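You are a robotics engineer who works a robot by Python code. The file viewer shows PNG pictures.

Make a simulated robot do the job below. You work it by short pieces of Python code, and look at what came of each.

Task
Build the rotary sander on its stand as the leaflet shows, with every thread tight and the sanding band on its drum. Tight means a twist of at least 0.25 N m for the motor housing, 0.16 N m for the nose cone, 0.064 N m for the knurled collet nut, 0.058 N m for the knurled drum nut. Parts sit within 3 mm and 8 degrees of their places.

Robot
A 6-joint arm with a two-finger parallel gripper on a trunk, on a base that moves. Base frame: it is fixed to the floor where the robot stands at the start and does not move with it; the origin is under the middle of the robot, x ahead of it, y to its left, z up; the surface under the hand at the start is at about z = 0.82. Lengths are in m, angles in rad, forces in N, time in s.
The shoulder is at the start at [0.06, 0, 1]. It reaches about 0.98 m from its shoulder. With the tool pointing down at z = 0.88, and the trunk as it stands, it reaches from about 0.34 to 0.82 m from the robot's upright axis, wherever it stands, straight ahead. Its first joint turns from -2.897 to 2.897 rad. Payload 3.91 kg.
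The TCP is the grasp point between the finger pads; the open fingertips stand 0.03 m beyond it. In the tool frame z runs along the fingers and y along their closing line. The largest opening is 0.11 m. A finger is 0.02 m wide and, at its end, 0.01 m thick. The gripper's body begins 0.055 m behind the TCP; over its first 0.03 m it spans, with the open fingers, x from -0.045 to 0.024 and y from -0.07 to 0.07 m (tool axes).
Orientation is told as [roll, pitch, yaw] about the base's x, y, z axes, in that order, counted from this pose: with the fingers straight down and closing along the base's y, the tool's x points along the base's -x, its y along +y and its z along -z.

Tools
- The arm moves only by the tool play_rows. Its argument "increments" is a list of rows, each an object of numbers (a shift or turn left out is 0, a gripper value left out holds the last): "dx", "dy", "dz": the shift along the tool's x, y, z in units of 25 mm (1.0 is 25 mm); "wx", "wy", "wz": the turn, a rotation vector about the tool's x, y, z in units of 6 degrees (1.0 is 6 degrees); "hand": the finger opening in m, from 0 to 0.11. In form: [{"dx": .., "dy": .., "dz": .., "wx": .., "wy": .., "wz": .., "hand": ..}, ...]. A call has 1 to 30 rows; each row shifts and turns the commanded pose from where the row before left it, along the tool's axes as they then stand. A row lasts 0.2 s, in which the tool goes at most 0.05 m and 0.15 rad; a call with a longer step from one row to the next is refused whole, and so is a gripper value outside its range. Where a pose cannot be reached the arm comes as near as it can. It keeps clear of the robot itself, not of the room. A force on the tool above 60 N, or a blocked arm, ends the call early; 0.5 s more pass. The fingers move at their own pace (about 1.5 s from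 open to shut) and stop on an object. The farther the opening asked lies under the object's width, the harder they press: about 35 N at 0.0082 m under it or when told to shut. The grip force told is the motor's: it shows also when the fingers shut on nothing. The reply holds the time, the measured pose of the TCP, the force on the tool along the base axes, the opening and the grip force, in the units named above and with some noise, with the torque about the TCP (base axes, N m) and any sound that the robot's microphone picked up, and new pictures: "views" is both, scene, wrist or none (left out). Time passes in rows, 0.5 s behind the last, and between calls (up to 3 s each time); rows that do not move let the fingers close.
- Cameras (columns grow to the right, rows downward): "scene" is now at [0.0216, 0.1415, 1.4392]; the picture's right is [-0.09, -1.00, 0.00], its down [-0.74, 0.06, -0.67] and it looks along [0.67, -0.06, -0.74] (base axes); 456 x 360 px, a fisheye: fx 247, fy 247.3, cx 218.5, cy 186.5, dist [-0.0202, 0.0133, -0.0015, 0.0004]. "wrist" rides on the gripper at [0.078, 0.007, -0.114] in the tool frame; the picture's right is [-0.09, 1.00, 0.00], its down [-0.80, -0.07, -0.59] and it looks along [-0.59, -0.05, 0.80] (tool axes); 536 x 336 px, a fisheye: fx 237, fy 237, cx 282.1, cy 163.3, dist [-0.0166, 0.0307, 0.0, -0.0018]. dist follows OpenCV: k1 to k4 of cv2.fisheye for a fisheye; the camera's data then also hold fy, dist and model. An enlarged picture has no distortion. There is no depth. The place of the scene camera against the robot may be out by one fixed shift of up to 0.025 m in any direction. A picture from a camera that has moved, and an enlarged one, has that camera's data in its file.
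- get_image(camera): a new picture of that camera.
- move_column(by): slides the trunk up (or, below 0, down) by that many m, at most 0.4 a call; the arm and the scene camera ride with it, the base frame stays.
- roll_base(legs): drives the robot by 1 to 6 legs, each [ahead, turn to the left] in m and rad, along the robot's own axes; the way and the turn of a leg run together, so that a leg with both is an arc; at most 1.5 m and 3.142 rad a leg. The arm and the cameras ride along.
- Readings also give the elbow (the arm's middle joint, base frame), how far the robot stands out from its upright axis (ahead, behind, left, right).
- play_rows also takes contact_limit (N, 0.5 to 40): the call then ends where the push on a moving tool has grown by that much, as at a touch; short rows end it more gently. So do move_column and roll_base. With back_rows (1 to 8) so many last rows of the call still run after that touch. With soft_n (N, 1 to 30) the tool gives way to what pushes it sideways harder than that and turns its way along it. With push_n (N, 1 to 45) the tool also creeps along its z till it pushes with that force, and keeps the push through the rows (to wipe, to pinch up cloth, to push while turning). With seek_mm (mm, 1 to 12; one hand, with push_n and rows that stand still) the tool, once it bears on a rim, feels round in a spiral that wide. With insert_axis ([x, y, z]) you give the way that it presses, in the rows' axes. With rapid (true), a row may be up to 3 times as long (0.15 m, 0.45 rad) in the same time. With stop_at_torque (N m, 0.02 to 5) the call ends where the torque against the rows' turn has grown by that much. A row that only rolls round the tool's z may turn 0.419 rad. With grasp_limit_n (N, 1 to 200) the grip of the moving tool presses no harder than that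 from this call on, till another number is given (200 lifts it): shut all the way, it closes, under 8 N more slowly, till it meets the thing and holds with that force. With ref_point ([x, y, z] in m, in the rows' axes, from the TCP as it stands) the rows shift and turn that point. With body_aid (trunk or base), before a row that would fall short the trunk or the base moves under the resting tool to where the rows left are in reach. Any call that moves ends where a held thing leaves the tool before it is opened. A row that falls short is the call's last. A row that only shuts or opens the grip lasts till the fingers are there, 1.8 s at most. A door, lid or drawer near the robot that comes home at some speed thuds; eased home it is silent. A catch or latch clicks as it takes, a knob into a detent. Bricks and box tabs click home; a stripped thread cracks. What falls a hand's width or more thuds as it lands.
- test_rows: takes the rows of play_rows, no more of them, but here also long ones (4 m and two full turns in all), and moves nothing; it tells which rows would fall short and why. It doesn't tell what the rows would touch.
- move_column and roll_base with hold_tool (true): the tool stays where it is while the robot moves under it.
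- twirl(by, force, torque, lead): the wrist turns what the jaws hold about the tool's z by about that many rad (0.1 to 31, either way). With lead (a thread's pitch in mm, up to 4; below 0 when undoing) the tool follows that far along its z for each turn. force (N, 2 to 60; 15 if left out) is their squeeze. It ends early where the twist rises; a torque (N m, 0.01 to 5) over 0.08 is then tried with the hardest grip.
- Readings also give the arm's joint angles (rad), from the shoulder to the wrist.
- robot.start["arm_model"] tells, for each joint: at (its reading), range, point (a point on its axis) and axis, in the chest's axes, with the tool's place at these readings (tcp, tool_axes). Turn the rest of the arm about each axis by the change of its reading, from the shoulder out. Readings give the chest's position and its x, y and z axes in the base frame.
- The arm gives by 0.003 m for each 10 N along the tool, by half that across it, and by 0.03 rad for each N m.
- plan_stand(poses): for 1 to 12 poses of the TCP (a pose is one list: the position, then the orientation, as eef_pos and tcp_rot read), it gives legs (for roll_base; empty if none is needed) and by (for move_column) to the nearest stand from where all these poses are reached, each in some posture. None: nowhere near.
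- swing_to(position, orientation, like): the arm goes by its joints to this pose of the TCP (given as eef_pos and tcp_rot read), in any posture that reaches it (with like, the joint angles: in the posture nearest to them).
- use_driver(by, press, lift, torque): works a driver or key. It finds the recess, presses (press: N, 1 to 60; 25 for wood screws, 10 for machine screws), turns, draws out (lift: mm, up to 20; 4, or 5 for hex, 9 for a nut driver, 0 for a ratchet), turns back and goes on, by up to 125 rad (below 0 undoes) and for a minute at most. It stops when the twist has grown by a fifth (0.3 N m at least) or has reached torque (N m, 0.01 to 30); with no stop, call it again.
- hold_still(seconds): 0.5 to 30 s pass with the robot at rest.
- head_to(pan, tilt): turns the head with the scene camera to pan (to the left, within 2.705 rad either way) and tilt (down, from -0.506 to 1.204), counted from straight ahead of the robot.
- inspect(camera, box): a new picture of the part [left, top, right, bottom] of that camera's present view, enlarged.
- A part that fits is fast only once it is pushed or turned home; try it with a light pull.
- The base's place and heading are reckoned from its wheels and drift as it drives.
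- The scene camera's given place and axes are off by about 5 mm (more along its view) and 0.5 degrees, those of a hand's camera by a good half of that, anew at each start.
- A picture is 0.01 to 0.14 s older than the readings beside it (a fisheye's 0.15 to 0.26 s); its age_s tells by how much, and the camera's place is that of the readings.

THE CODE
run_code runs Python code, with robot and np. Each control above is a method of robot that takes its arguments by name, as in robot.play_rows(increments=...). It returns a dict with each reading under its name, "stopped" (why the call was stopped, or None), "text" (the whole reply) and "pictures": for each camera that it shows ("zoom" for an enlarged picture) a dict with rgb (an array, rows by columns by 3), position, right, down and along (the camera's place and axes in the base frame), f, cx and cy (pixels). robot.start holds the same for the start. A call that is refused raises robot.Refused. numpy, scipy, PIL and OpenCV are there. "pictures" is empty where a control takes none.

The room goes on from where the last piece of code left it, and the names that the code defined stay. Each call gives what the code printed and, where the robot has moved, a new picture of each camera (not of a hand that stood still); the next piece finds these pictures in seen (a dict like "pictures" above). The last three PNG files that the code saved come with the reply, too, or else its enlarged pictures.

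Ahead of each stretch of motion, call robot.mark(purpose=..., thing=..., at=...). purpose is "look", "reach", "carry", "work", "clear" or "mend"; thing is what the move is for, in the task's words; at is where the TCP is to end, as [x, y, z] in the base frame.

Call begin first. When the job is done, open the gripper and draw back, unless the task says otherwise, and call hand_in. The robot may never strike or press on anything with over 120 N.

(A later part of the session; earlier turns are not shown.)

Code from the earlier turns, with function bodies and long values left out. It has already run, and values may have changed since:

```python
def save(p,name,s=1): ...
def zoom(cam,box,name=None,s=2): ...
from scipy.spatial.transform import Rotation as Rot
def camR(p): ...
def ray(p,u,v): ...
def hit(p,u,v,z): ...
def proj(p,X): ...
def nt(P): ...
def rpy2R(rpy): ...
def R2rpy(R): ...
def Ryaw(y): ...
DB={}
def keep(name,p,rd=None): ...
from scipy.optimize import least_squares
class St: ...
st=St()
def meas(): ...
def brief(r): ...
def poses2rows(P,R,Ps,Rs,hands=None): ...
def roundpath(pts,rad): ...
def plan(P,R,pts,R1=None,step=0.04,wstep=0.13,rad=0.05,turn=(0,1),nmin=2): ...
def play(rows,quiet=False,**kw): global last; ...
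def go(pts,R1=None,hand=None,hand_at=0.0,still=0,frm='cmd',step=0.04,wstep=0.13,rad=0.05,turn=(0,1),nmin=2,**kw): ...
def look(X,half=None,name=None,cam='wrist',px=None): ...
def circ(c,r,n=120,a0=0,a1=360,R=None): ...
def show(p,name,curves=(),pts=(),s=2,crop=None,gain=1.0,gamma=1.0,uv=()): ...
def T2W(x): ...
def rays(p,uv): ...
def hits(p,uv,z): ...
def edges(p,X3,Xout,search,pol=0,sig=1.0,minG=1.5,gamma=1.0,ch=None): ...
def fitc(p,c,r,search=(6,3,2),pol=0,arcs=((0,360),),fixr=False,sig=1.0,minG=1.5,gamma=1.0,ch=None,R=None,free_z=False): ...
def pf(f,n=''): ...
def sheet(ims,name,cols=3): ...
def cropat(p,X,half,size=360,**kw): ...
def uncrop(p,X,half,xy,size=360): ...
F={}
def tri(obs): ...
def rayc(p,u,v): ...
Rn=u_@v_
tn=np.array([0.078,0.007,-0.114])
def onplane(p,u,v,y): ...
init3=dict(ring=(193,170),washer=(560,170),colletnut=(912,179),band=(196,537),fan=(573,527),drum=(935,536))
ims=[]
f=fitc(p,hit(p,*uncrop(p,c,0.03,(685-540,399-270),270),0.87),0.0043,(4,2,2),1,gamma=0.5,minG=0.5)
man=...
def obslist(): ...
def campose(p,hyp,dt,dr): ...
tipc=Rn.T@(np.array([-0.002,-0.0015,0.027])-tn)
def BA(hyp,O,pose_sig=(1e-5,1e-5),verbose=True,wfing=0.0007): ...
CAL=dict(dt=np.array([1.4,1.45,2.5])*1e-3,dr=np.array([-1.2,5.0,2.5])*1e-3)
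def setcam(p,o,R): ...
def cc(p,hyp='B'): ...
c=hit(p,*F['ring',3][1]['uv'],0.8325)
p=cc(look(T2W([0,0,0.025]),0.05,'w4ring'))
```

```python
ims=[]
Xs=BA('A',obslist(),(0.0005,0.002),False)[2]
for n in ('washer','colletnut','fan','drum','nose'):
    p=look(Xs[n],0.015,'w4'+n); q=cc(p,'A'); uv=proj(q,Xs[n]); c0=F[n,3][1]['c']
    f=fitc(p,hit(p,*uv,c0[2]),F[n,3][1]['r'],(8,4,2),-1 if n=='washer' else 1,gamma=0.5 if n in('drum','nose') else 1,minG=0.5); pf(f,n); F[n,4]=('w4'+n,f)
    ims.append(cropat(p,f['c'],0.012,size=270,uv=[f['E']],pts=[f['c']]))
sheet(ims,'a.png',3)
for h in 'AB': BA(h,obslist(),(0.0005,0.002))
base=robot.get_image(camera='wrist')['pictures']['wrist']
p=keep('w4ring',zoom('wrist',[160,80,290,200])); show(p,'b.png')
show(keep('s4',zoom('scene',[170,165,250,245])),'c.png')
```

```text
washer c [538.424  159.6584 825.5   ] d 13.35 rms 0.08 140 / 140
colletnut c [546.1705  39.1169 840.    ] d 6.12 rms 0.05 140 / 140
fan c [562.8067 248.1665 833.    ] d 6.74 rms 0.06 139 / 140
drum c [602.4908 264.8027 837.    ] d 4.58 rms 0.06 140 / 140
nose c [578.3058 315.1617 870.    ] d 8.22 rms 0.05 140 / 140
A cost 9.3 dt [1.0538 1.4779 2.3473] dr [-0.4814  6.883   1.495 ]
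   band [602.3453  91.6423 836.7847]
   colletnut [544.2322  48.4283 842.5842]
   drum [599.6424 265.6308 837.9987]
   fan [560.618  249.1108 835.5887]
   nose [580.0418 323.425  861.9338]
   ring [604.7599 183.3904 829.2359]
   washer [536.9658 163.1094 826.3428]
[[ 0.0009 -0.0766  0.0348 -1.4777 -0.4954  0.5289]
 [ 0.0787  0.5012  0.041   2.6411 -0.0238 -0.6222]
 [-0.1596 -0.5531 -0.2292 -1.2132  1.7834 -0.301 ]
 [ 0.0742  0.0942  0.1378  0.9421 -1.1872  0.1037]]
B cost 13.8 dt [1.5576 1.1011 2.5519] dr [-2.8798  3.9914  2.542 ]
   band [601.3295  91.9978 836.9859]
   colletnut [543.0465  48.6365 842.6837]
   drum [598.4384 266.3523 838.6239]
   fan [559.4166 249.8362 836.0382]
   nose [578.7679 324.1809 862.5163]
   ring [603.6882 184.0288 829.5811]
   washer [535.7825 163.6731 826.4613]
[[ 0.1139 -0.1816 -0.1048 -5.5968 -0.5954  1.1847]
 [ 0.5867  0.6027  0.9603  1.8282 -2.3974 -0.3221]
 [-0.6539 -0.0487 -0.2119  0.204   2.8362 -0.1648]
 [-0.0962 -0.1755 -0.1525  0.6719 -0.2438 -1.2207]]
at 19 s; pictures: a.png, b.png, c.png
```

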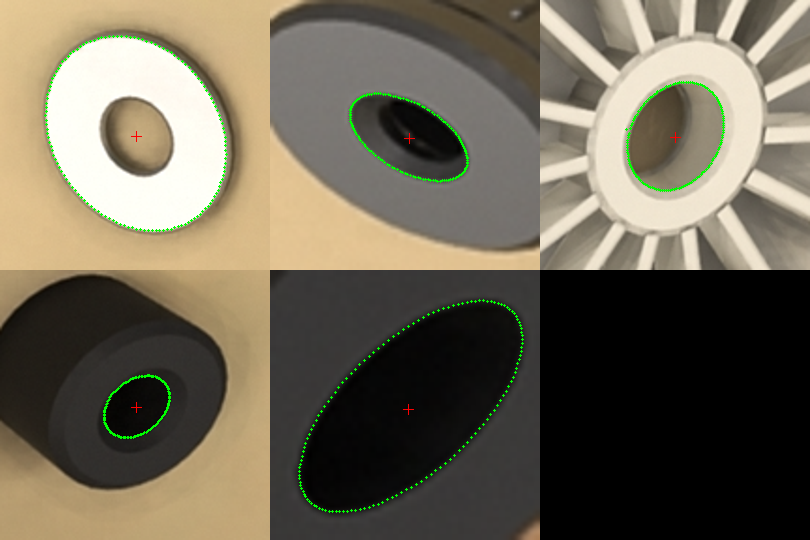

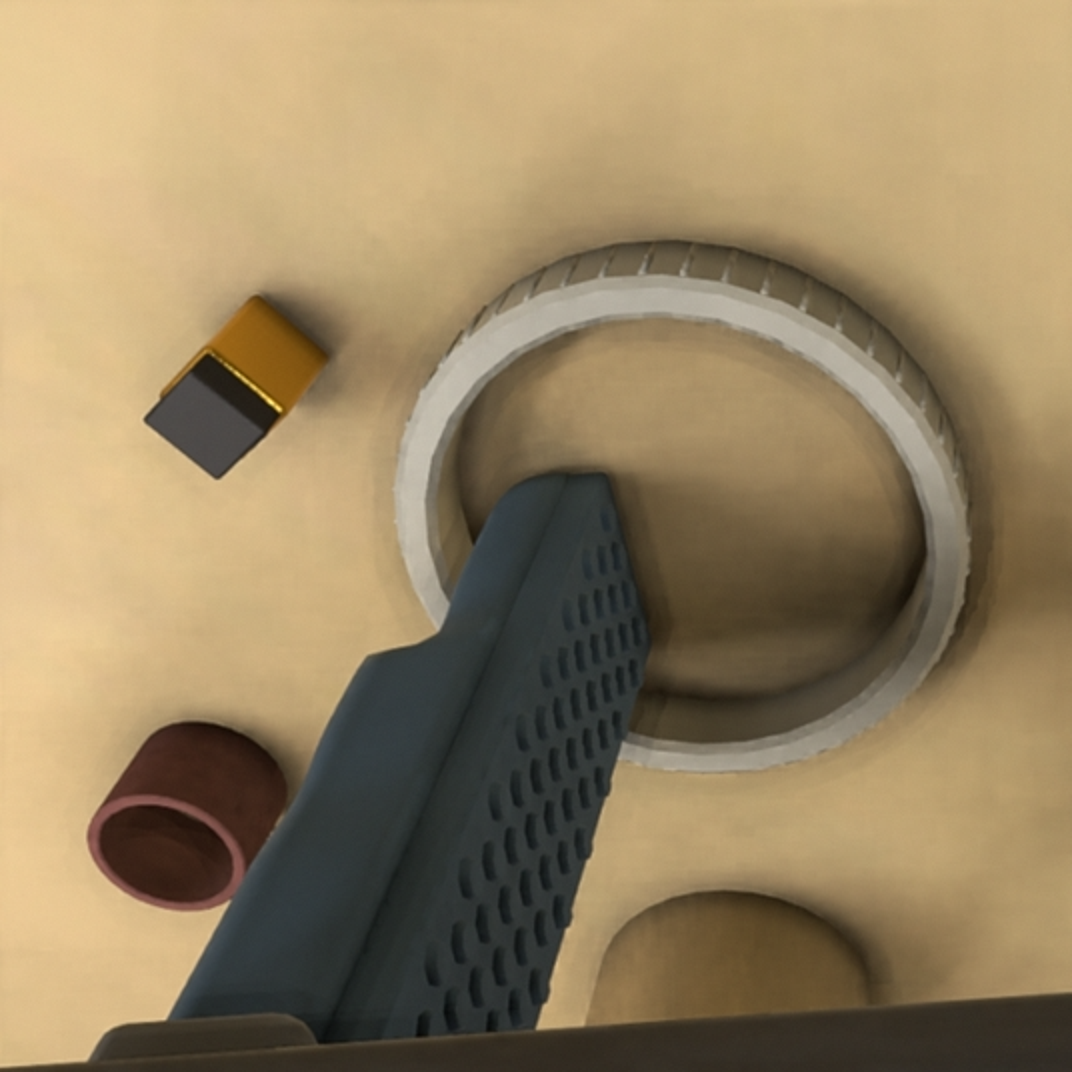

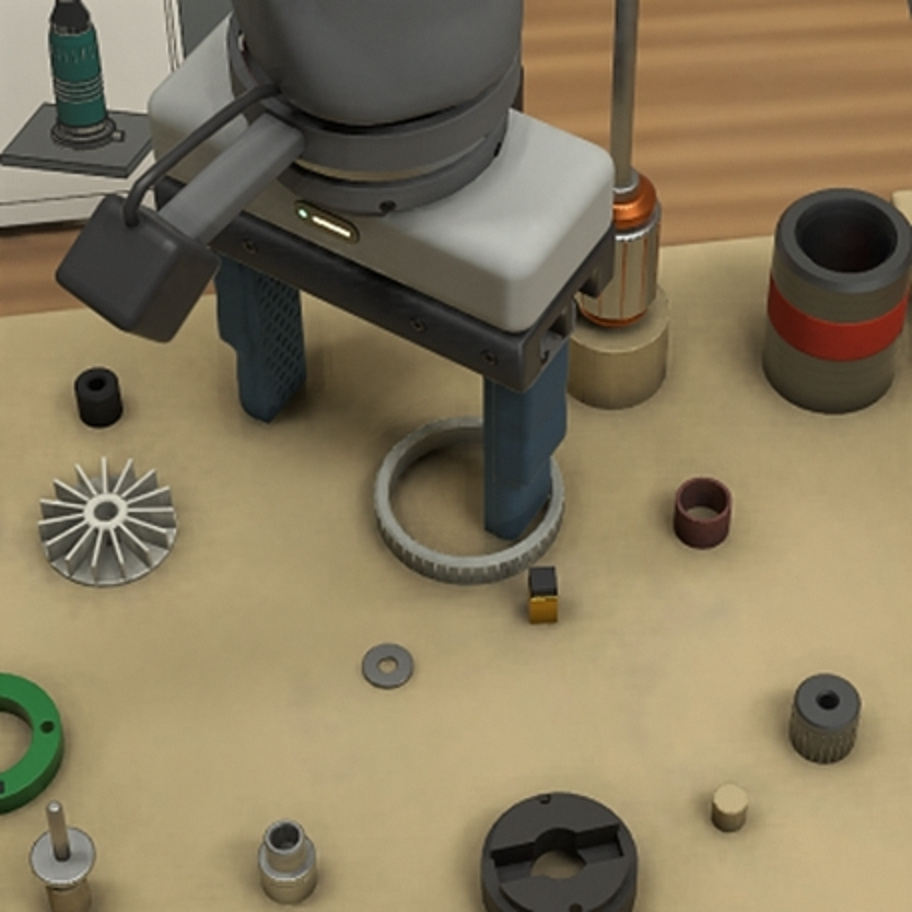

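```python
CAL=dict(dt=np.array([1.3,1.3,2.5])*1e-3,dr=np.array([-1.5,5.5,2.0])*1e-3)
p=cc(DB['w4ring'])
c=hit(p,683/2,527/2,0.8325)
f=fitc(p,c,0.0258,(5,3,2),0,arcs=((-40,60),)); 
fi=fitc(p,c,0.0226,(6,3,2),1,arcs=((-60,100),)); pf(fi,'inner chamfer')
print('by hand',c,[hit(p,u/2,v/2,0.8325) for u,v in ((395,505),(968,545),(665,277),(715,771))])
show(p,'a.png',[circ(c,0.026),circ(c,0.022),circ(c-[0,0,0.0075],0.026)])
b1=hit(p,215/2,425/2,0.839); print('brush1',b1,[hit(p,u/2,v/2,0.839) for u,v in ((146,418),(190,372),(265,432),(218,478))], hit(p,258/2,294/2,0.825),hit(p,329/2,357/2,0.825))
p2=cc(DB['w2arm'],'A'); print('arm base',hit(p2,548/2,175/2,0.825),[hit(p2,402/2,886/2,z) for z in (0.965,0.97,0.975)],'brush2',hit(p2,718/2,335/2,0.839))
```

```text
inner chamfer c [590.8246 157.826  832.5   ] d 41.49 rms 0.55 21 / 31
by hand [0.5904 0.1569 0.8325] [array([0.5785, 0.1337, 0.8325]), array([0.602 , 0.1804, 0.8325]), array([0.5689, 0.167 , 0.8325]), array([0.6165, 0.1463, 0.8325])]
brush1 [0.5641 0.1278 0.839 ] [array([0.5614, 0.1228, 0.839 ]), array([0.5594, 0.1289, 0.839 ]), array([0.5663, 0.1313, 0.839 ]), array([0.5683, 0.1249, 0.839 ])] [0.5587 0.1302 0.825 ] [0.566  0.1325 0.825 ]
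arm base [0.6526 0.1267 0.825 ] [array([0.6584, 0.123 , 0.965 ]), array([0.6548, 0.1257, 0.97  ]), array([0.6511, 0.1285, 0.975 ])] brush2 [0.6776 0.1419 0.839 ]
at 19 s; pictures: a.png
```

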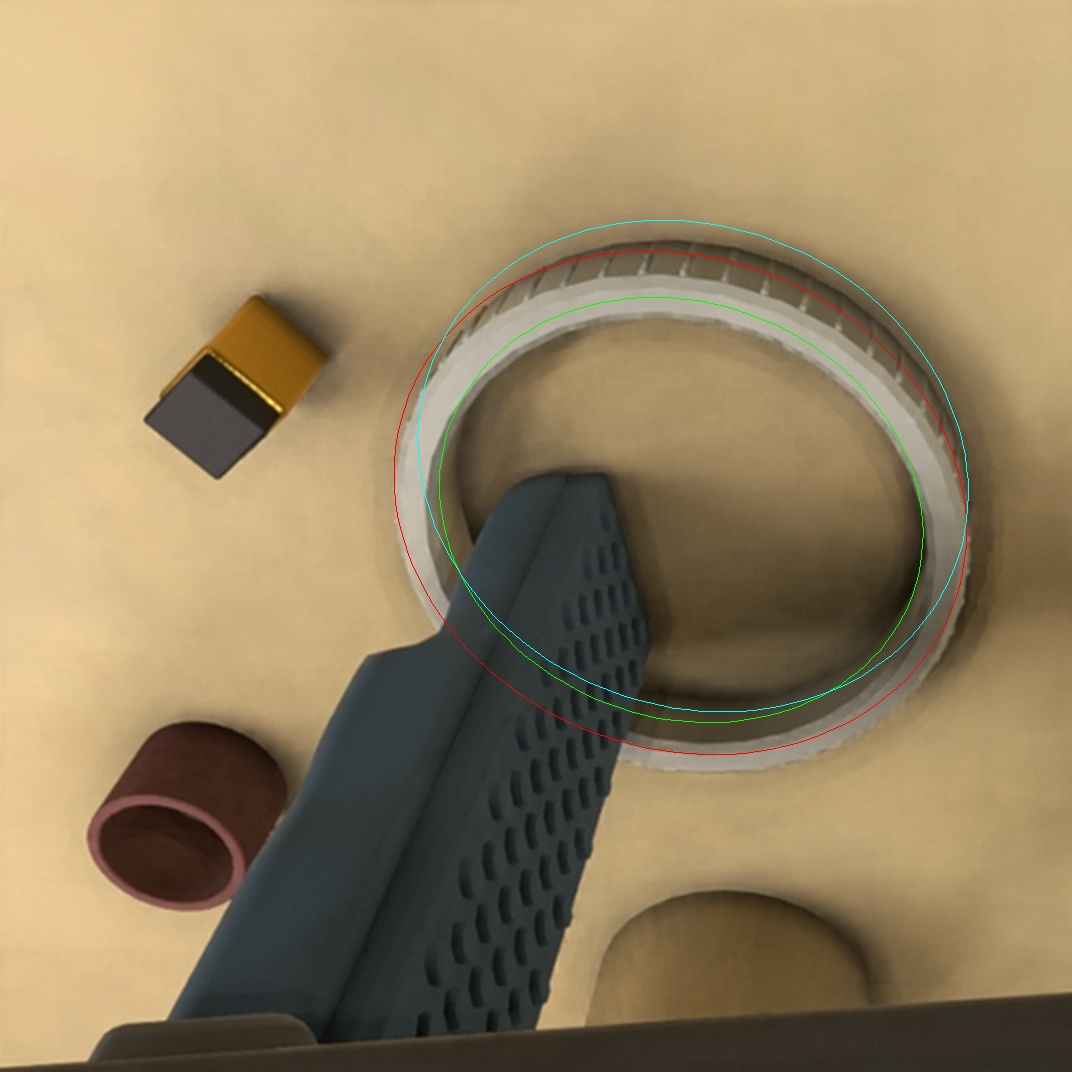

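```python
def go(pts,R1=None,hand=None,hand_at=0.0,still=0,step=0.04,wstep=0.13,rad=0.05,turn=(0,1),nmin=2,**kw):
    pts=np.atleast_2d(np.array(pts,float))
    P,R=st.P,st.R; off=meas()[0]-P
    Ps,Rs,u=plan(P,R,pts,R1,step,wstep,rad,turn,nmin)
    hands=[hand if (hand is not None and x>=hand_at) else None for x in u]
    rows=poses2rows(P,R,Ps,Rs,hands)+[{'dx':0.0}]*still
    for i in range(0,len(rows),30):
        r=play(rows[i:i+30],**kw)
        if r['stopped']: break
    if r['stopped']:
        Pm,Rm=meas()
        if "row's line" in r['stopped']:
            C=np.vstack([P,Ps]); tt=np.linspace(0,len(C)-1,2000); D=np.stack([np.interp(tt,np.arange(len(C)),C[:,j]) for j in range(3)],1)
            k=np.argmin(np.linalg.norm(D-Pm,axis=1)); st.P=D[k]; st.R=([R]+list(Rs))[int(round(tt[k]))]
        else: st.P,st.R=Pm,Rm
    else: st.P,st.R=Ps[-1].copy(),Rs[-1]
    if hand is not None: st.hand=hand
    Pm,Rm=meas(); print('  rows',len(rows),'meas-cmd mm',np.round((Pm-st.P)*1000,2),'mrad',np.round(Rot.from_matrix(Rm@st.R.T).as_rotvec()*1000,1))
    return r
_brief=brief
def brief(r):
    s=_brief(r); parts=s.split(' | '); return ' | '.join([parts[0]]+[x for x in parts[1:] if not x.startswith('joints allow') and x!=r['stopped']])
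st.P=np.array([0.604,0.1844,0.8583]); st.R=Ryaw(-0.3)
robot.mark(purpose='mend',thing='the speed ring, which has shifted',at=[0.5925,0.156,0.857])
r=go([[0.604,0.1844,0.876],[0.593,0.157,0.876],[0.593,0.157,0.8575]],Ryaw(-0.05),step=0.012,rad=0.006,turn=(0.25,0.75),still=2)
p=cc(look(T2W([0,0,0.025]),0.045,'w5ring')); show(p,'a.png')
```

```text
t=21.0 P=[0.5933, 0.1564, 0.858] rot=[0.0, -0.001, -0.046] F=[0.1, -0.2, 2.1] T=[0.08, -0.02, -0.04] gap=0.07 grip=0.1 meanF=[0.44, 0.13, 2.38]
  rows 11 meas-cmd mm [ 0.3 -0.6  0.5] mrad [-0. -1.  4.]
at 21 s; pictures: scene, wrist, a.png
```

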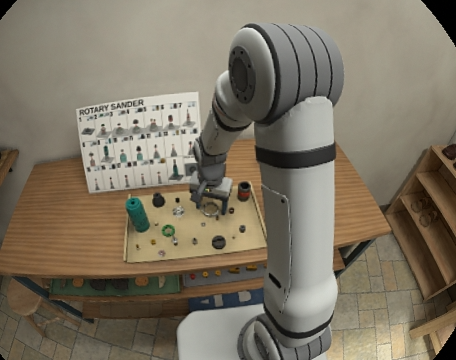

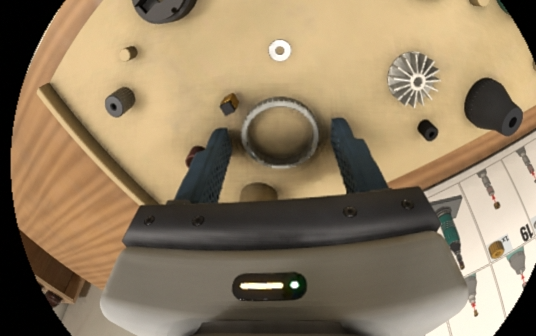

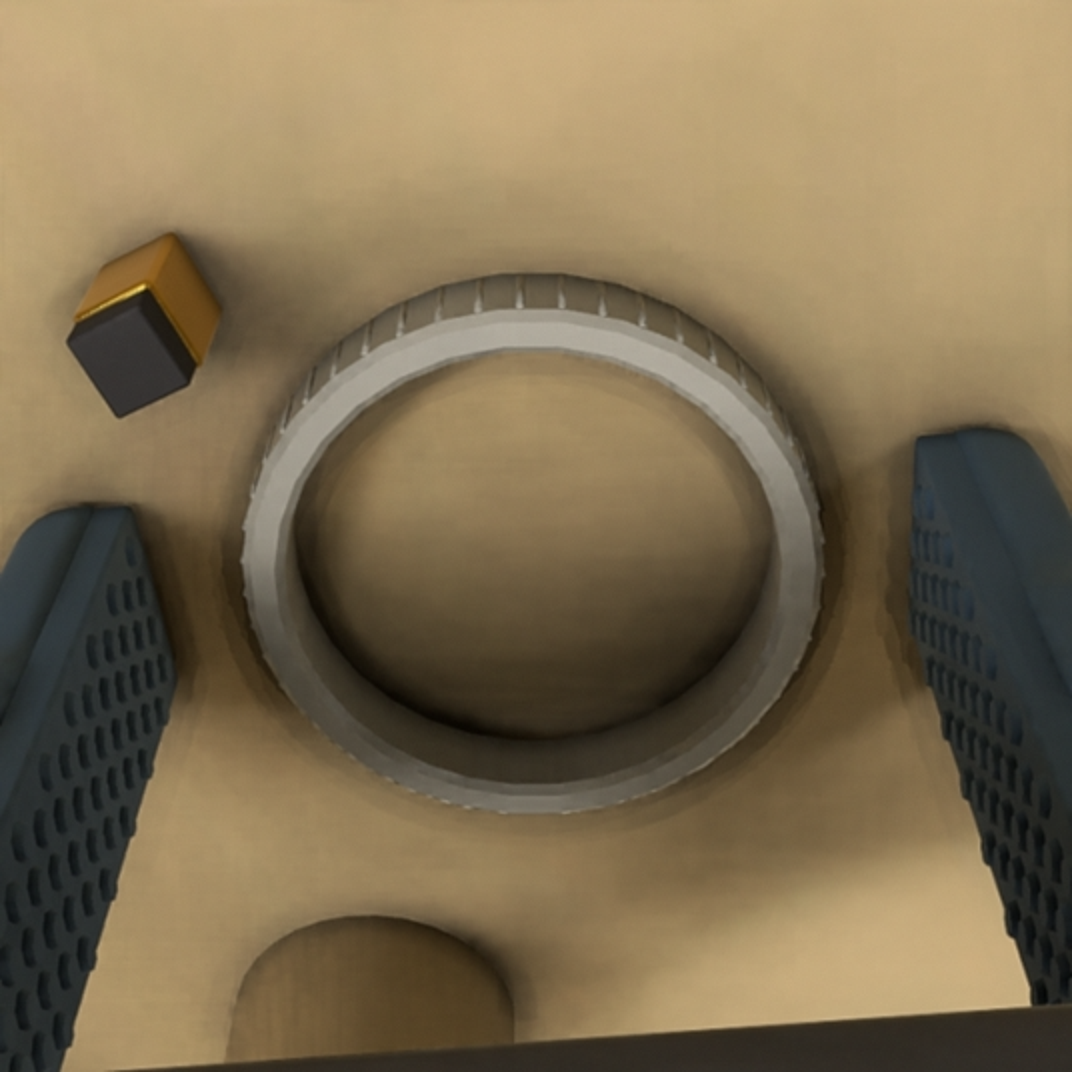

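```python
tipc=Rn.T@(np.array([-0.0035,-0.0017,0.0297])-tn)
def addview(v,names,Xs):
    ims=[]
    for n in names:
        p=look(Xs[n],0.015,'w%d'%v+n); q=cc(p,'A'); uv=proj(q,Xs[n]); f0=[f for (k,_),(pn,f) in F.items() if k==n][-1]
        f=fitc(p,hit(p,*uv,f0['c'][2]),f0['r'],(10,4,2),-1 if n=='washer' else 1,gamma=0.5 if n in('drum','nose') else 1,minG=0.5); pf(f,n); F[n,v]=('w%d'%v+n,f)
        ims.append(cropat(p,f['c'],0.012,size=270,uv=[f['E']],pts=[f['c']]))
    return ims
Xs={k:v for k,v in Xs.items()}
sheet(addview(5,('washer','colletnut','fan','drum','nose'),Xs),'a.png')
for h in 'AB': BA(h,obslist(),(0.0005,0.002))
p=DB['w5ring'];Rm=rpy2R(p['rpy']); print(Rm.T@(p['position']-p['eef'])*1000, Rot.from_matrix(Rm.T@camR(p)@Rn.T).as_rotvec()*1000,p['q'])
```

```text
washer c [539.501  163.3013 825.5   ] d 13.28 rms 0.08 140 / 140
colletnut c [547.3592  44.2975 840.    ] d 6.08 rms 0.10 140 / 140
fan c [563.752  251.3251 833.    ] d 6.73 rms 0.13 140 / 140
drum c [603.1543 267.4664 837.    ] d 4.50 rms 0.08 140 / 140
nose c [577.7317 313.9729 870.    ] d 8.23 rms 0.06 140 / 140
A cost 14.2 dt [ 2.692   1.1955 -0.2088] dr [-2.973   6.1079 -0.0317]
   band [600.9439  92.9551 839.38  ]
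   colletnut [543.0016  49.8202 845.0736]
   drum [598.4032 266.8209 840.016 ]
   fan [559.2884 250.2464 837.3325]
   nose [578.5583 324.551  864.3979]
   ring [603.3676 184.4827 831.7651]
   washer [535.6008 164.427  829.867 ]
[[-0.0075  0.0195  0.059  -1.3597 -0.4888  1.8592]
 [-0.0094  0.3566 -0.1321  3.7918  0.2741 -1.2722]
 [-0.1433 -0.2586 -0.4025 -0.8997  2.0588 -0.6563]
 [ 0.2044  0.4746 -0.003   0.9013 -0.3019  0.0735]
 [-0.0345 -0.8028  0.6059  0.2059 -1.2939  0.2176]]
B cost 17.3 dt [ 2.8269  1.0821 -0.0885] dr [-3.4818  4.472   0.2214]
   band [600.5108  92.8011 839.6868]
   colletnut [542.423   49.3689 845.3537]
   drum [597.4824 267.1784 840.5193]
   fan [558.3746 250.5472 837.6224]
   nose [577.4205 324.9099 864.9219]
   ring [602.7075 184.6972 832.1055]
   washer [534.8125 164.4049 829.9698]
[[ 0.1329 -0.1126 -0.0634 -5.7647 -0.8296  2.6133]
 [ 0.5264  0.4429  0.8515  2.252  -3.358  -0.1679]
 [-0.6254 -0.1086 -0.3311  0.3352  2.0235  0.3265]
 [ 0.0354 -0.2903 -0.256   0.8046 -0.204  -0.35  ]
 [-0.141   0.1407  0.1409 -0.2506  0.3393 -2.3853]]
[  77.0303    7.861  -112.7771] [-0.2898  2.6754  4.8103] [-0.243  0.412  0.     2.147  0.     0.583  0.632]
at 21 s; pictures: a.png
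```

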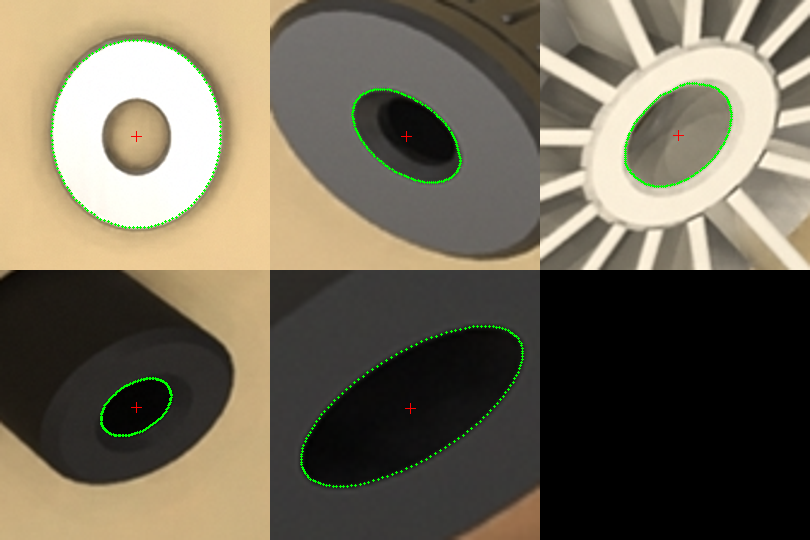

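```python
dt,dr,Xs,_=BA('B',obslist(),(0.0005,0.002),False); CAL=dict(dt=np.array([2.8,1.15,-0.1])*1e-3,dr=np.array([-3.2,5.3,0.1])*1e-3)
ZT=0.828
# scene camera shift from known parts
so=[('s1b',202,605,'washer'),('s1b',569,634,'colletnut'),('s1b',466,464,'band'),('s1a',687,273,'fan'),('s1a',679,156,'drum'),('s1a',462,118,'nose')]
def res(x):
    o=[]
    for pn,u,v,n in so:
        p=DB[pn]; q=setcam(p,p['position']+x[:3],Rot.from_rotvec(x[3:]).as_matrix()@camR(p)); o+=list(proj(q,Xs[n])-(np.array([u,v])/2-.25))
    return np.r_[o,x[3:]/0.009,x[:3]/0.025]
s=least_squares(res,np.zeros(6),x_scale=1e-3); print(s.x*1000,s.fun); SC=s.x
def sc(p): return setcam(p,p['position']+SC[:3],Rot.from_rotvec(SC[3:]).as_matrix()@camR(p))
p=sc(DB['s1c'])
for z in (0.823,0.833): print(z,[hit(p,u/2,v/2,z) for u,v in ((85,410),(522,290),(772,561),(308,706))])
print([hit(p,448/2,378/2,z) for z in (0.86,0.865,0.87,0.875)])
robot.mark(purpose='reach',thing='the speed ring',at=[0.593,0.157,0.859])
r=go([[0.593,0.157,0.8588]])
r=play([{'hand':0.04},{'dx':0.}],grasp_limit_n=15)
p=cc(look(T2W([0,0,0.025]),0.04,'h_ring')); show(p,'a.png')
```

```text
[  8.5544 -15.8153  -2.487   -3.2539   6.0683  -4.6259] [-0.699  -1.1361 -0.0451 -0.5144  1.099   1.1942 -0.4113 -0.0271 -0.066   0.2944  0.1935  0.2256 -0.3615  0.6743 -0.514   0.3422 -0.6326 -0.0995]
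0.823 [array([0.8733, 0.0576, 0.823 ]), array([ 0.9545, -0.0544,  0.823 ]), array([ 0.8586, -0.1244,  0.823 ]), array([ 0.7762, -0.0126,  0.823 ])]
0.833 [array([0.8616, 0.0571, 0.833 ]), array([ 0.9415, -0.0531,  0.833 ]), array([ 0.8472, -0.122 ,  0.833 ]), array([ 0.7661, -0.012 ,  0.833 ])]
[array([ 0.8658, -0.0334,  0.86  ]), array([ 0.8596, -0.0328,  0.865 ]), array([ 0.8535, -0.0323,  0.87  ]), array([ 0.8474, -0.0318,  0.875 ])]
t=21.7 P=[0.592, 0.156, 0.8579] rot=[0.0, 0.0, -0.046] F=[-0.5, 0.7, 1.2] T=[0.03, 0.01, 0.03] gap=0.0701 grip=0.8
  rows 2 meas-cmd mm [-1.  -1.  -0.9] mrad [0. 0. 4.]
t=23.5 P=[0.5922, 0.1559, 0.858] rot=[0.0, 0.0, -0.045] F=[-0.1, -0.2, 0.7] T=[0.02, -0.02, -0.01] gap=0.0505 grip=13.2 meanF=[-0.08, -0.02, 0.85]
at 24 s; pictures: scene, wrist, a.png
```

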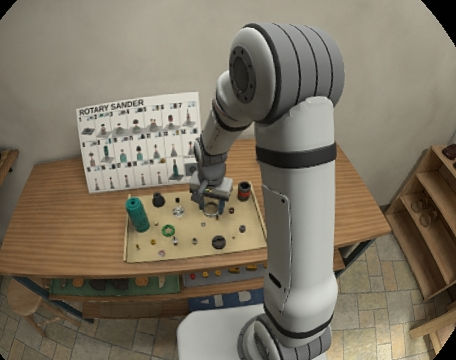

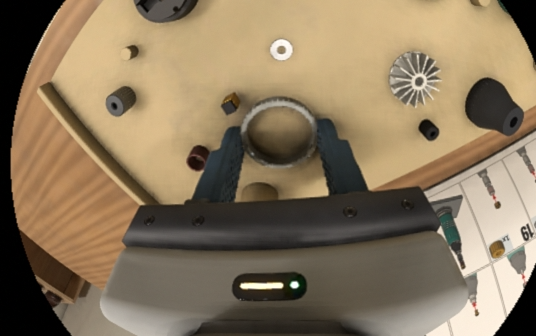

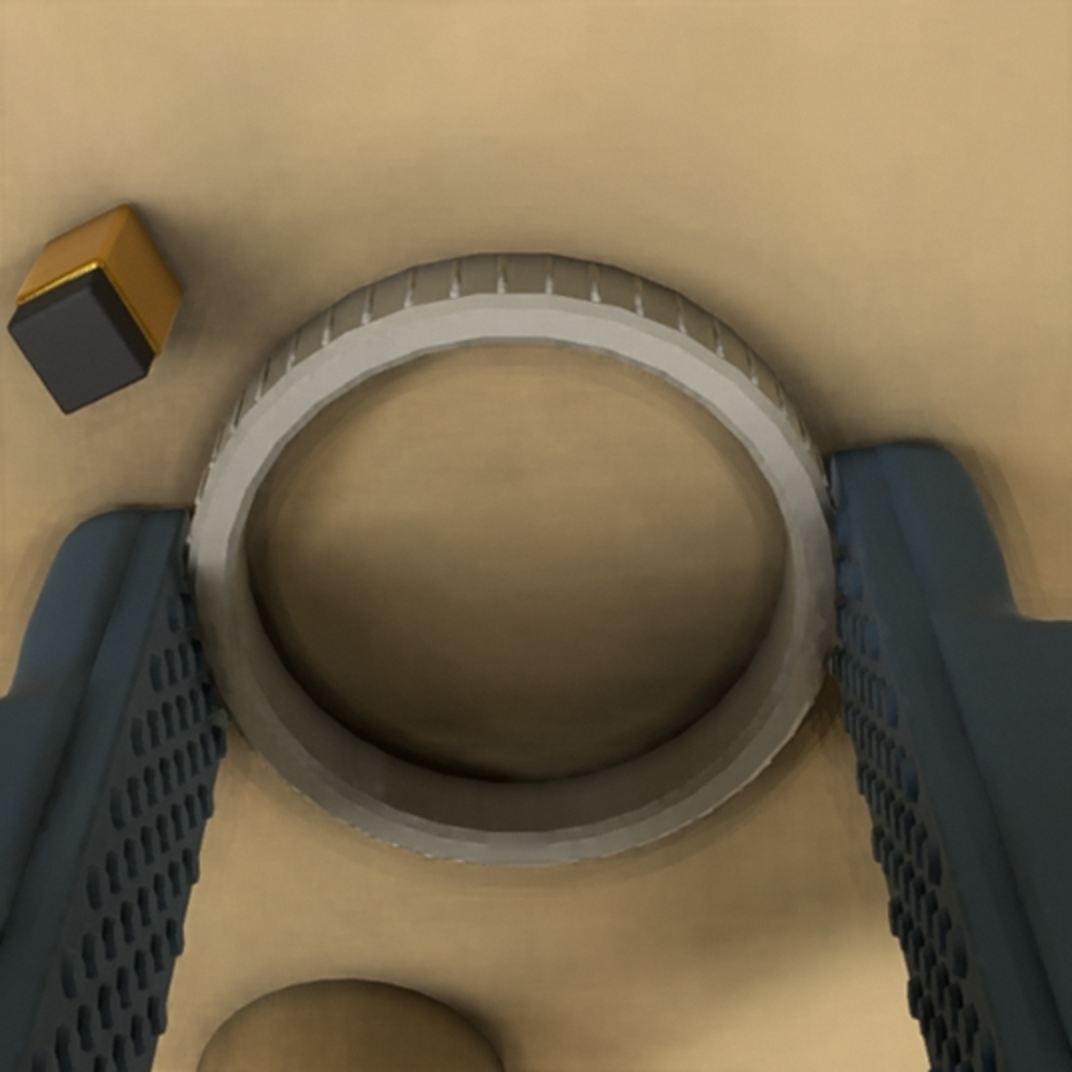

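```python
robot.mark(purpose='carry',thing='the speed ring',at=[0.857,-0.033,0.99])
r=go([[0.590,0.158,1.025],[0.78,0.02,1.025],[0.857,-0.033,0.99]],Ryaw(0.0),rad=0.04,turn=(0.3,1),still=1)
SC0=np.array([0.857,-0.033,0.865])
p=cc(look(SC0,0.04,'w6st')); show(p,'a.png',gamma=0.6)
p=cc(look(SC0-[0,0,0.03],0.10,'w6pl')); show(p,'b.png',gamma=0.8)
```

```text
t=27.1 P=[0.8586, -0.0342, 0.9901] rot=[0.001, -0.001, 0.0] F=[-0.2, -0.2, 0.3] T=[-0.01, 0.0, -0.02] gap=0.0505 grip=13.1
  rows 17 meas-cmd mm [ 1.6 -1.2  0.1] mrad [ 1. -1.  0.]
at 27 s; pictures: scene, wrist, a.png, b.png
```

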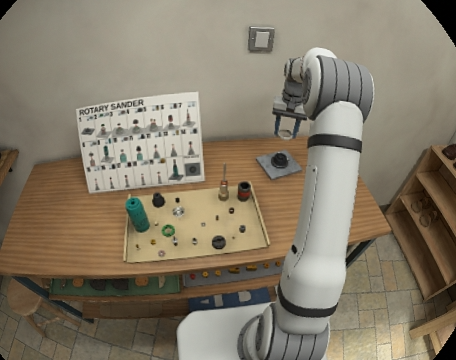

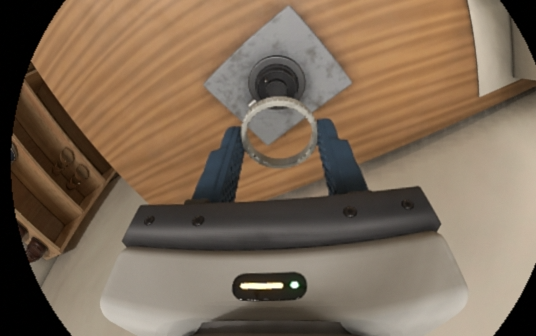

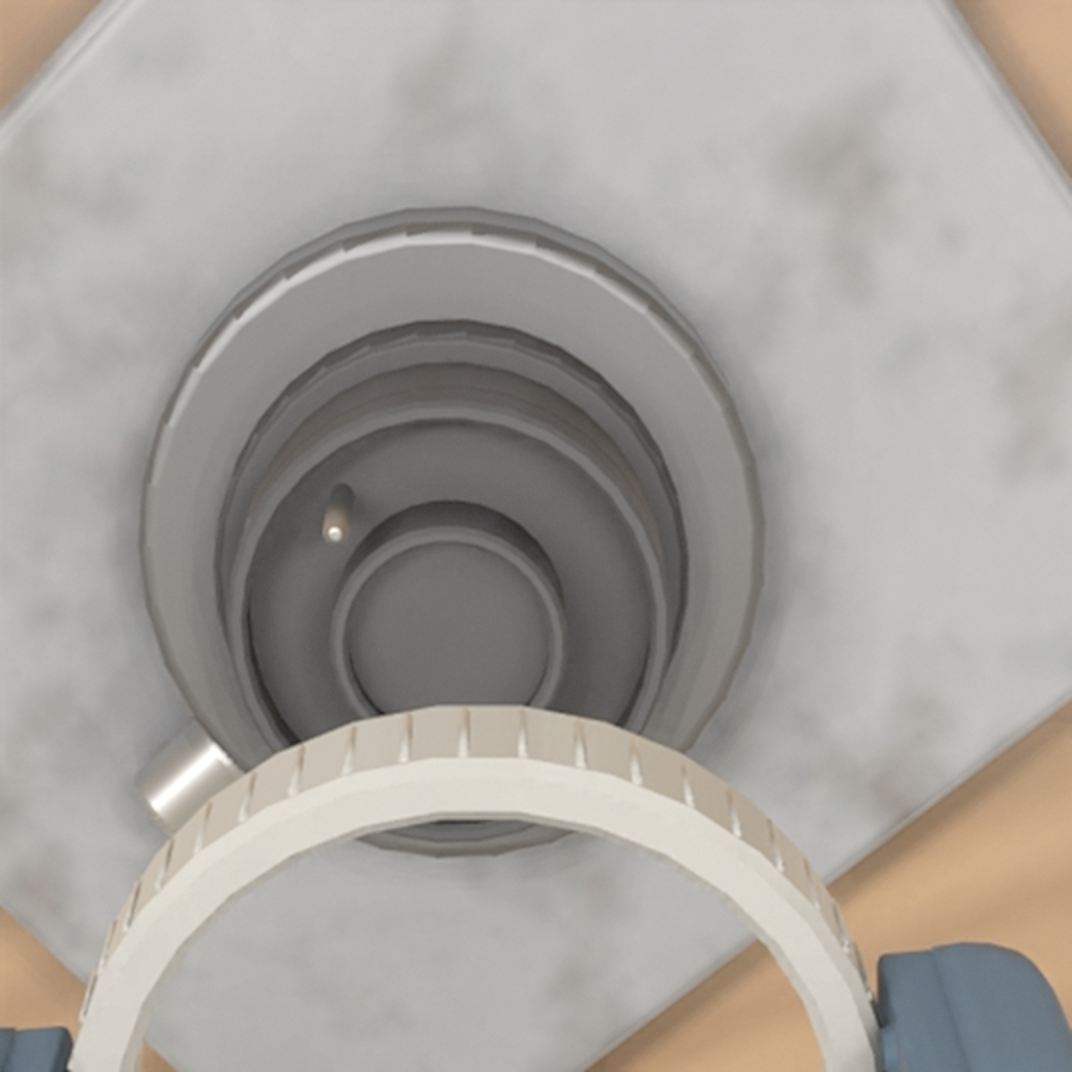

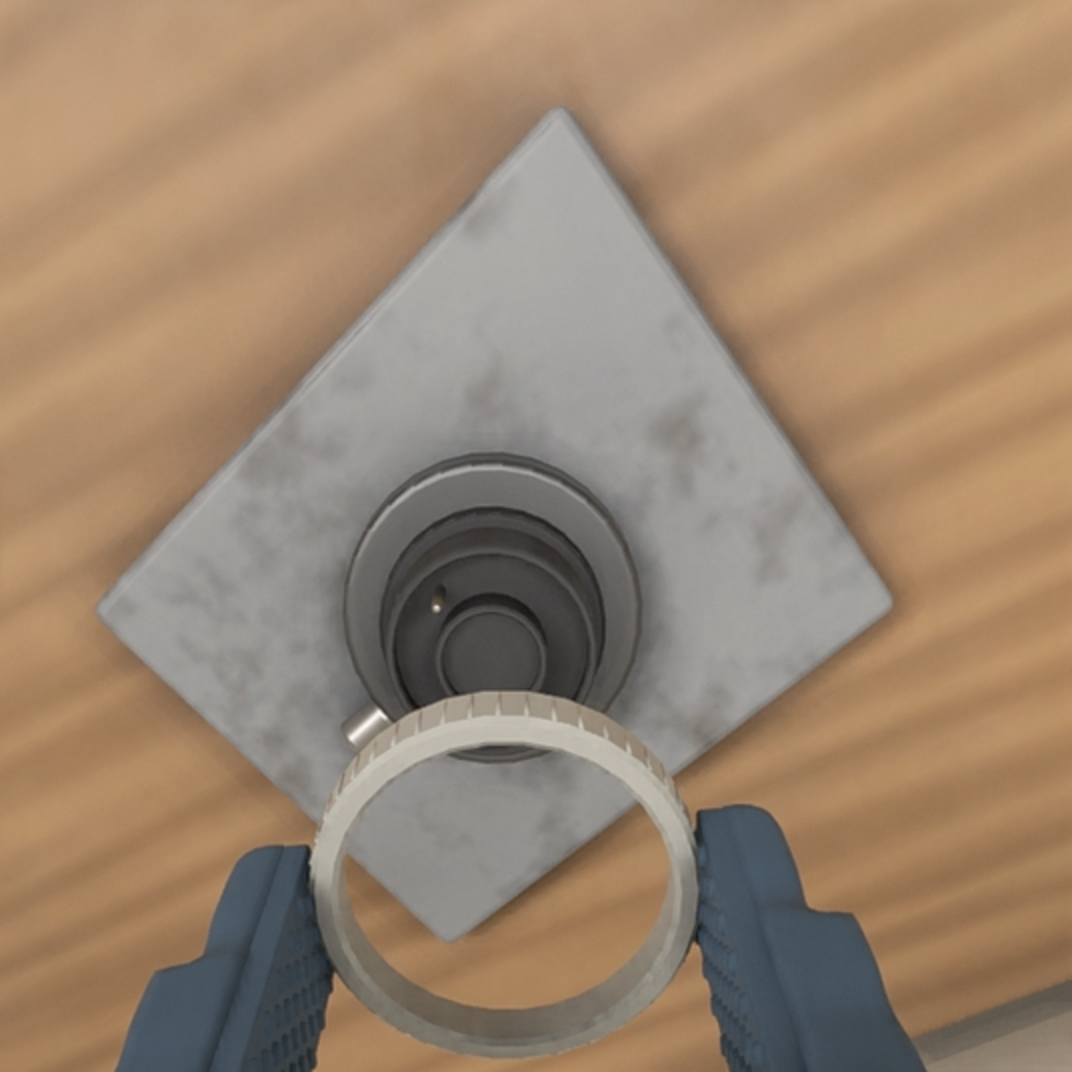

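```python
keep('s6',zoom('scene',[255,125,315,185]))
p=cc(DB['w6st']); q=sc(DB['s6'])
X,e=tri([(p,np.array([447,640])/2-.25),(sc(DB['s1c']),np.array([449,378])/2-.25)]); print('boss top',X,e)
X2,e=tri([(p,np.array([335,534])/2-.25),(sc(DB['s1c']),np.array([487,405])/2-.25)]); print('pin top',X2,e)
pl=cc(DB['w6pl'])
for a,b in (((559,108),(308,706)),((98,608),(772,561)),((450,940),(522,290)),((891,602),(85,410))):
    print(tri([(pl,np.array(a)/2-.25),(sc(DB['s1c']),np.array(b)/2-.25)]))
def axis_z(p,xy,uv):
    d=ray(p,*uv); o=p['position']; t=(np.array(xy)-o[:2])@d[:2]/(d[:2]@d[:2]); return o+d*t
fs={}
def tryfit(p,n,uv,z,r,pol,arcs,search=(3,2,2),**kw):
    f=fitc(p,hit(p,uv[0]/2-.25,uv[1]/2-.25,z),r,search,pol,arcs,gamma=0.6,minG=0.5,**kw); pf(f,n); fs[n]=f; return f
tryfit(p,'boss_in',(447,640),X[2],0.0098,1,((50,310),))
tryfit(p,'collar_in',(448,622),X[2]-0.004,0.0198,1,((70,290),))
tryfit(p,'shoulder',(452,565),0.848,0.0245,1,((80,280),))
tryfit(p,'disc',(453,545),0.840,0.0325,0,((60,290),))
show(p,'a.png',gamma=0.6,uv=[f['E'] for f in fs.values()])
show(q,'b.png',gamma=0.6)
```

```text
boss top [ 0.8571 -0.0354  0.8673] [np.float64(0.002693867731191941), np.float64(0.0026938677311919524)]
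pin top [ 0.845  -0.0449  0.8707] [np.float64(0.002433786321098137), np.float64(0.0024337863210981327)]
(array([ 0.7694, -0.0146,  0.8295]), [np.float64(0.002513073484501201), np.float64(0.0025130734845011824)])
(array([ 0.8482, -0.1242,  0.8335]), [np.float64(0.0024509905018326628), np.float64(0.0024509905018326675)])
(array([ 0.9442, -0.056 ,  0.8314]), [np.float64(0.0027364104961693906), np.float64(0.0027364104961693837)])
(array([0.8657, 0.0553, 0.8283]), [np.float64(0.002390442096323677), np.float64(0.002390442096323612)])
boss_in c [857.6814 -38.0711 867.2523] d 20.50 rms 0.10 80 / 93
collar_in c [857.7206 -38.074  863.2523] d 40.74 rms 0.15 80 / 81
shoulder c [856.3803 -37.9064 848.    ] d 48.56 rms 0.40 72 / 77
disc c [855.9271 -37.7952 840.    ] d 64.93 rms 0.36 62 / 80
at 27 s; pictures: a.png, b.png
```

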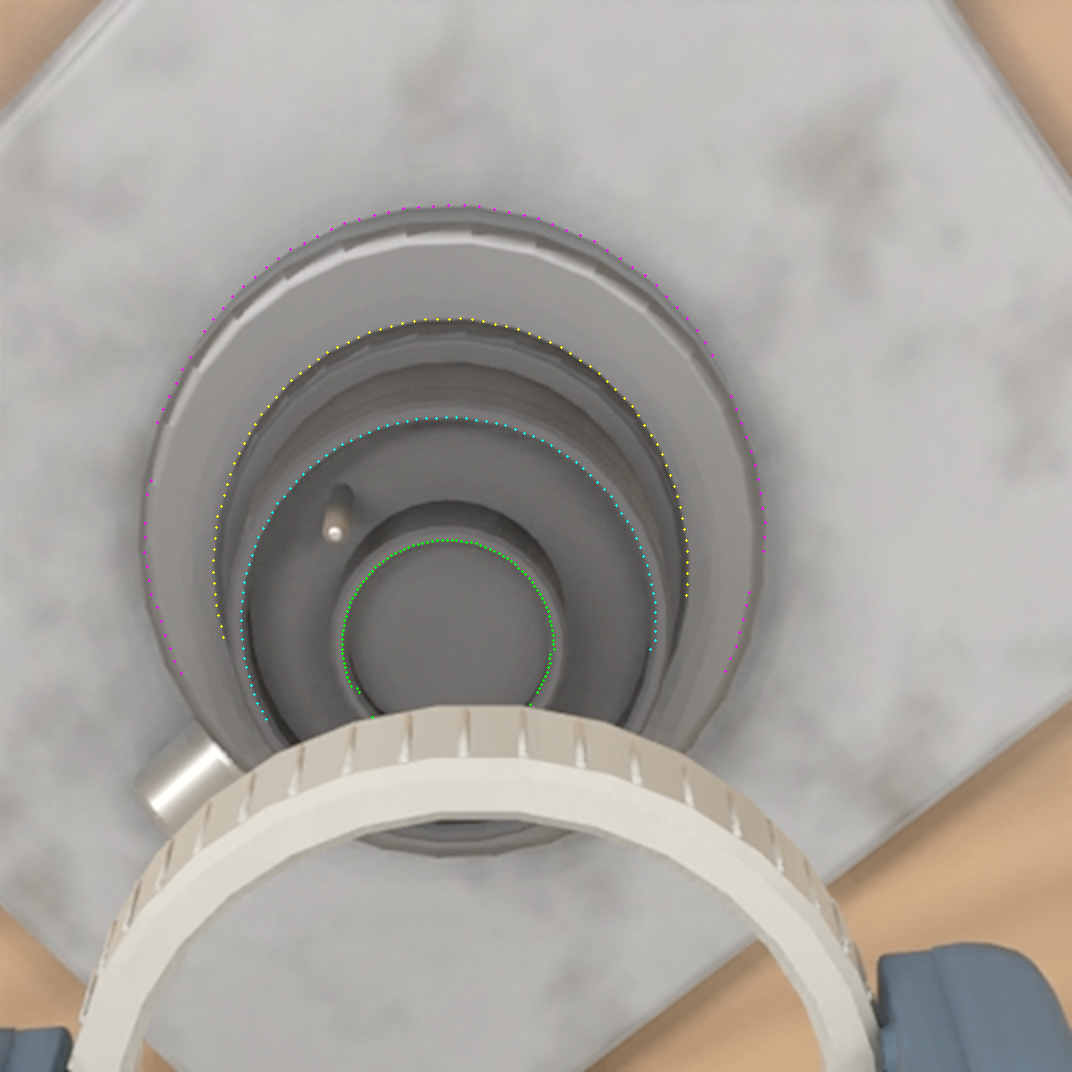

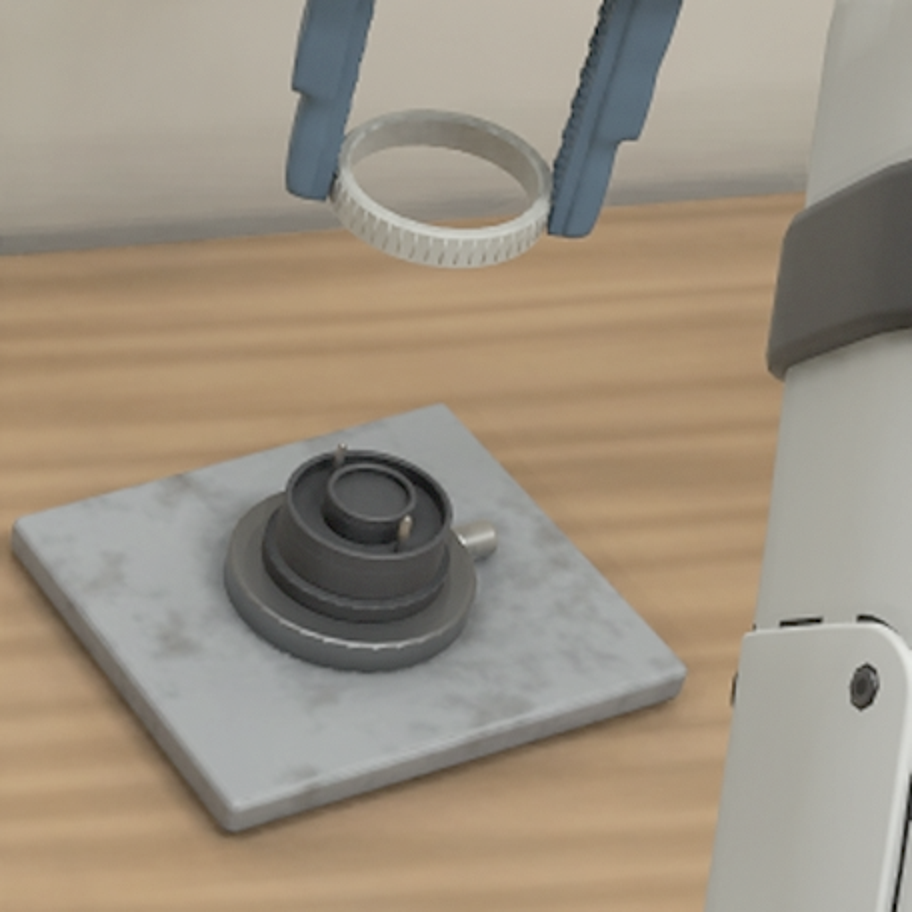

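```python
def toolcam(p):  # the picture's camera in the tool frame
    return setcam(p,tn+CAL['dt'],Rot.from_rotvec(CAL['dr']).as_matrix()@Rn)
D0=np.diag([-1.,1,-1])
def handcam(p):  # frame H: origin at the TCP, x = -tool x (forward), y left, z up
    return setcam(p,D0@(tn+CAL['dt']),D0@Rot.from_rotvec(CAL['dr']).as_matrix()@Rn)
ph=handcam(look(T2W([0,0,0.026]),0.036,'h_ring2')); p0=handcam(DB['h_ring'])
fs={}
tryfit(p0,'bot_out',(513,535),-0.030,0.0258,1,((130,230),),search=(8,4,2))
tryfit(p0,'bot_in',(513,535),-0.030,0.0222,-1,((-50,50),),search=(8,4,2))
show(p0,'a.png',gamma=0.7,uv=[f['E'] for f in fs.values()])
show(ph,'b.png',[circ([0.0,0,-0.030],0.0258),circ([0.0,0,-0.030],0.0222),circ([0.0,0,-0.0235],0.0258),circ([0.0,0,-0.0235],0.0222)],gamma=0.8)
```

```text
bot_out c [ -2.2472  -0.4841 -30.    ] d 53.40 rms 0.27 15 / 18
bot_in c [ -3.846   -1.0469 -30.    ] d 43.91 rms 0.35 14 / 24
at 27 s; pictures: a.png, b.png
```

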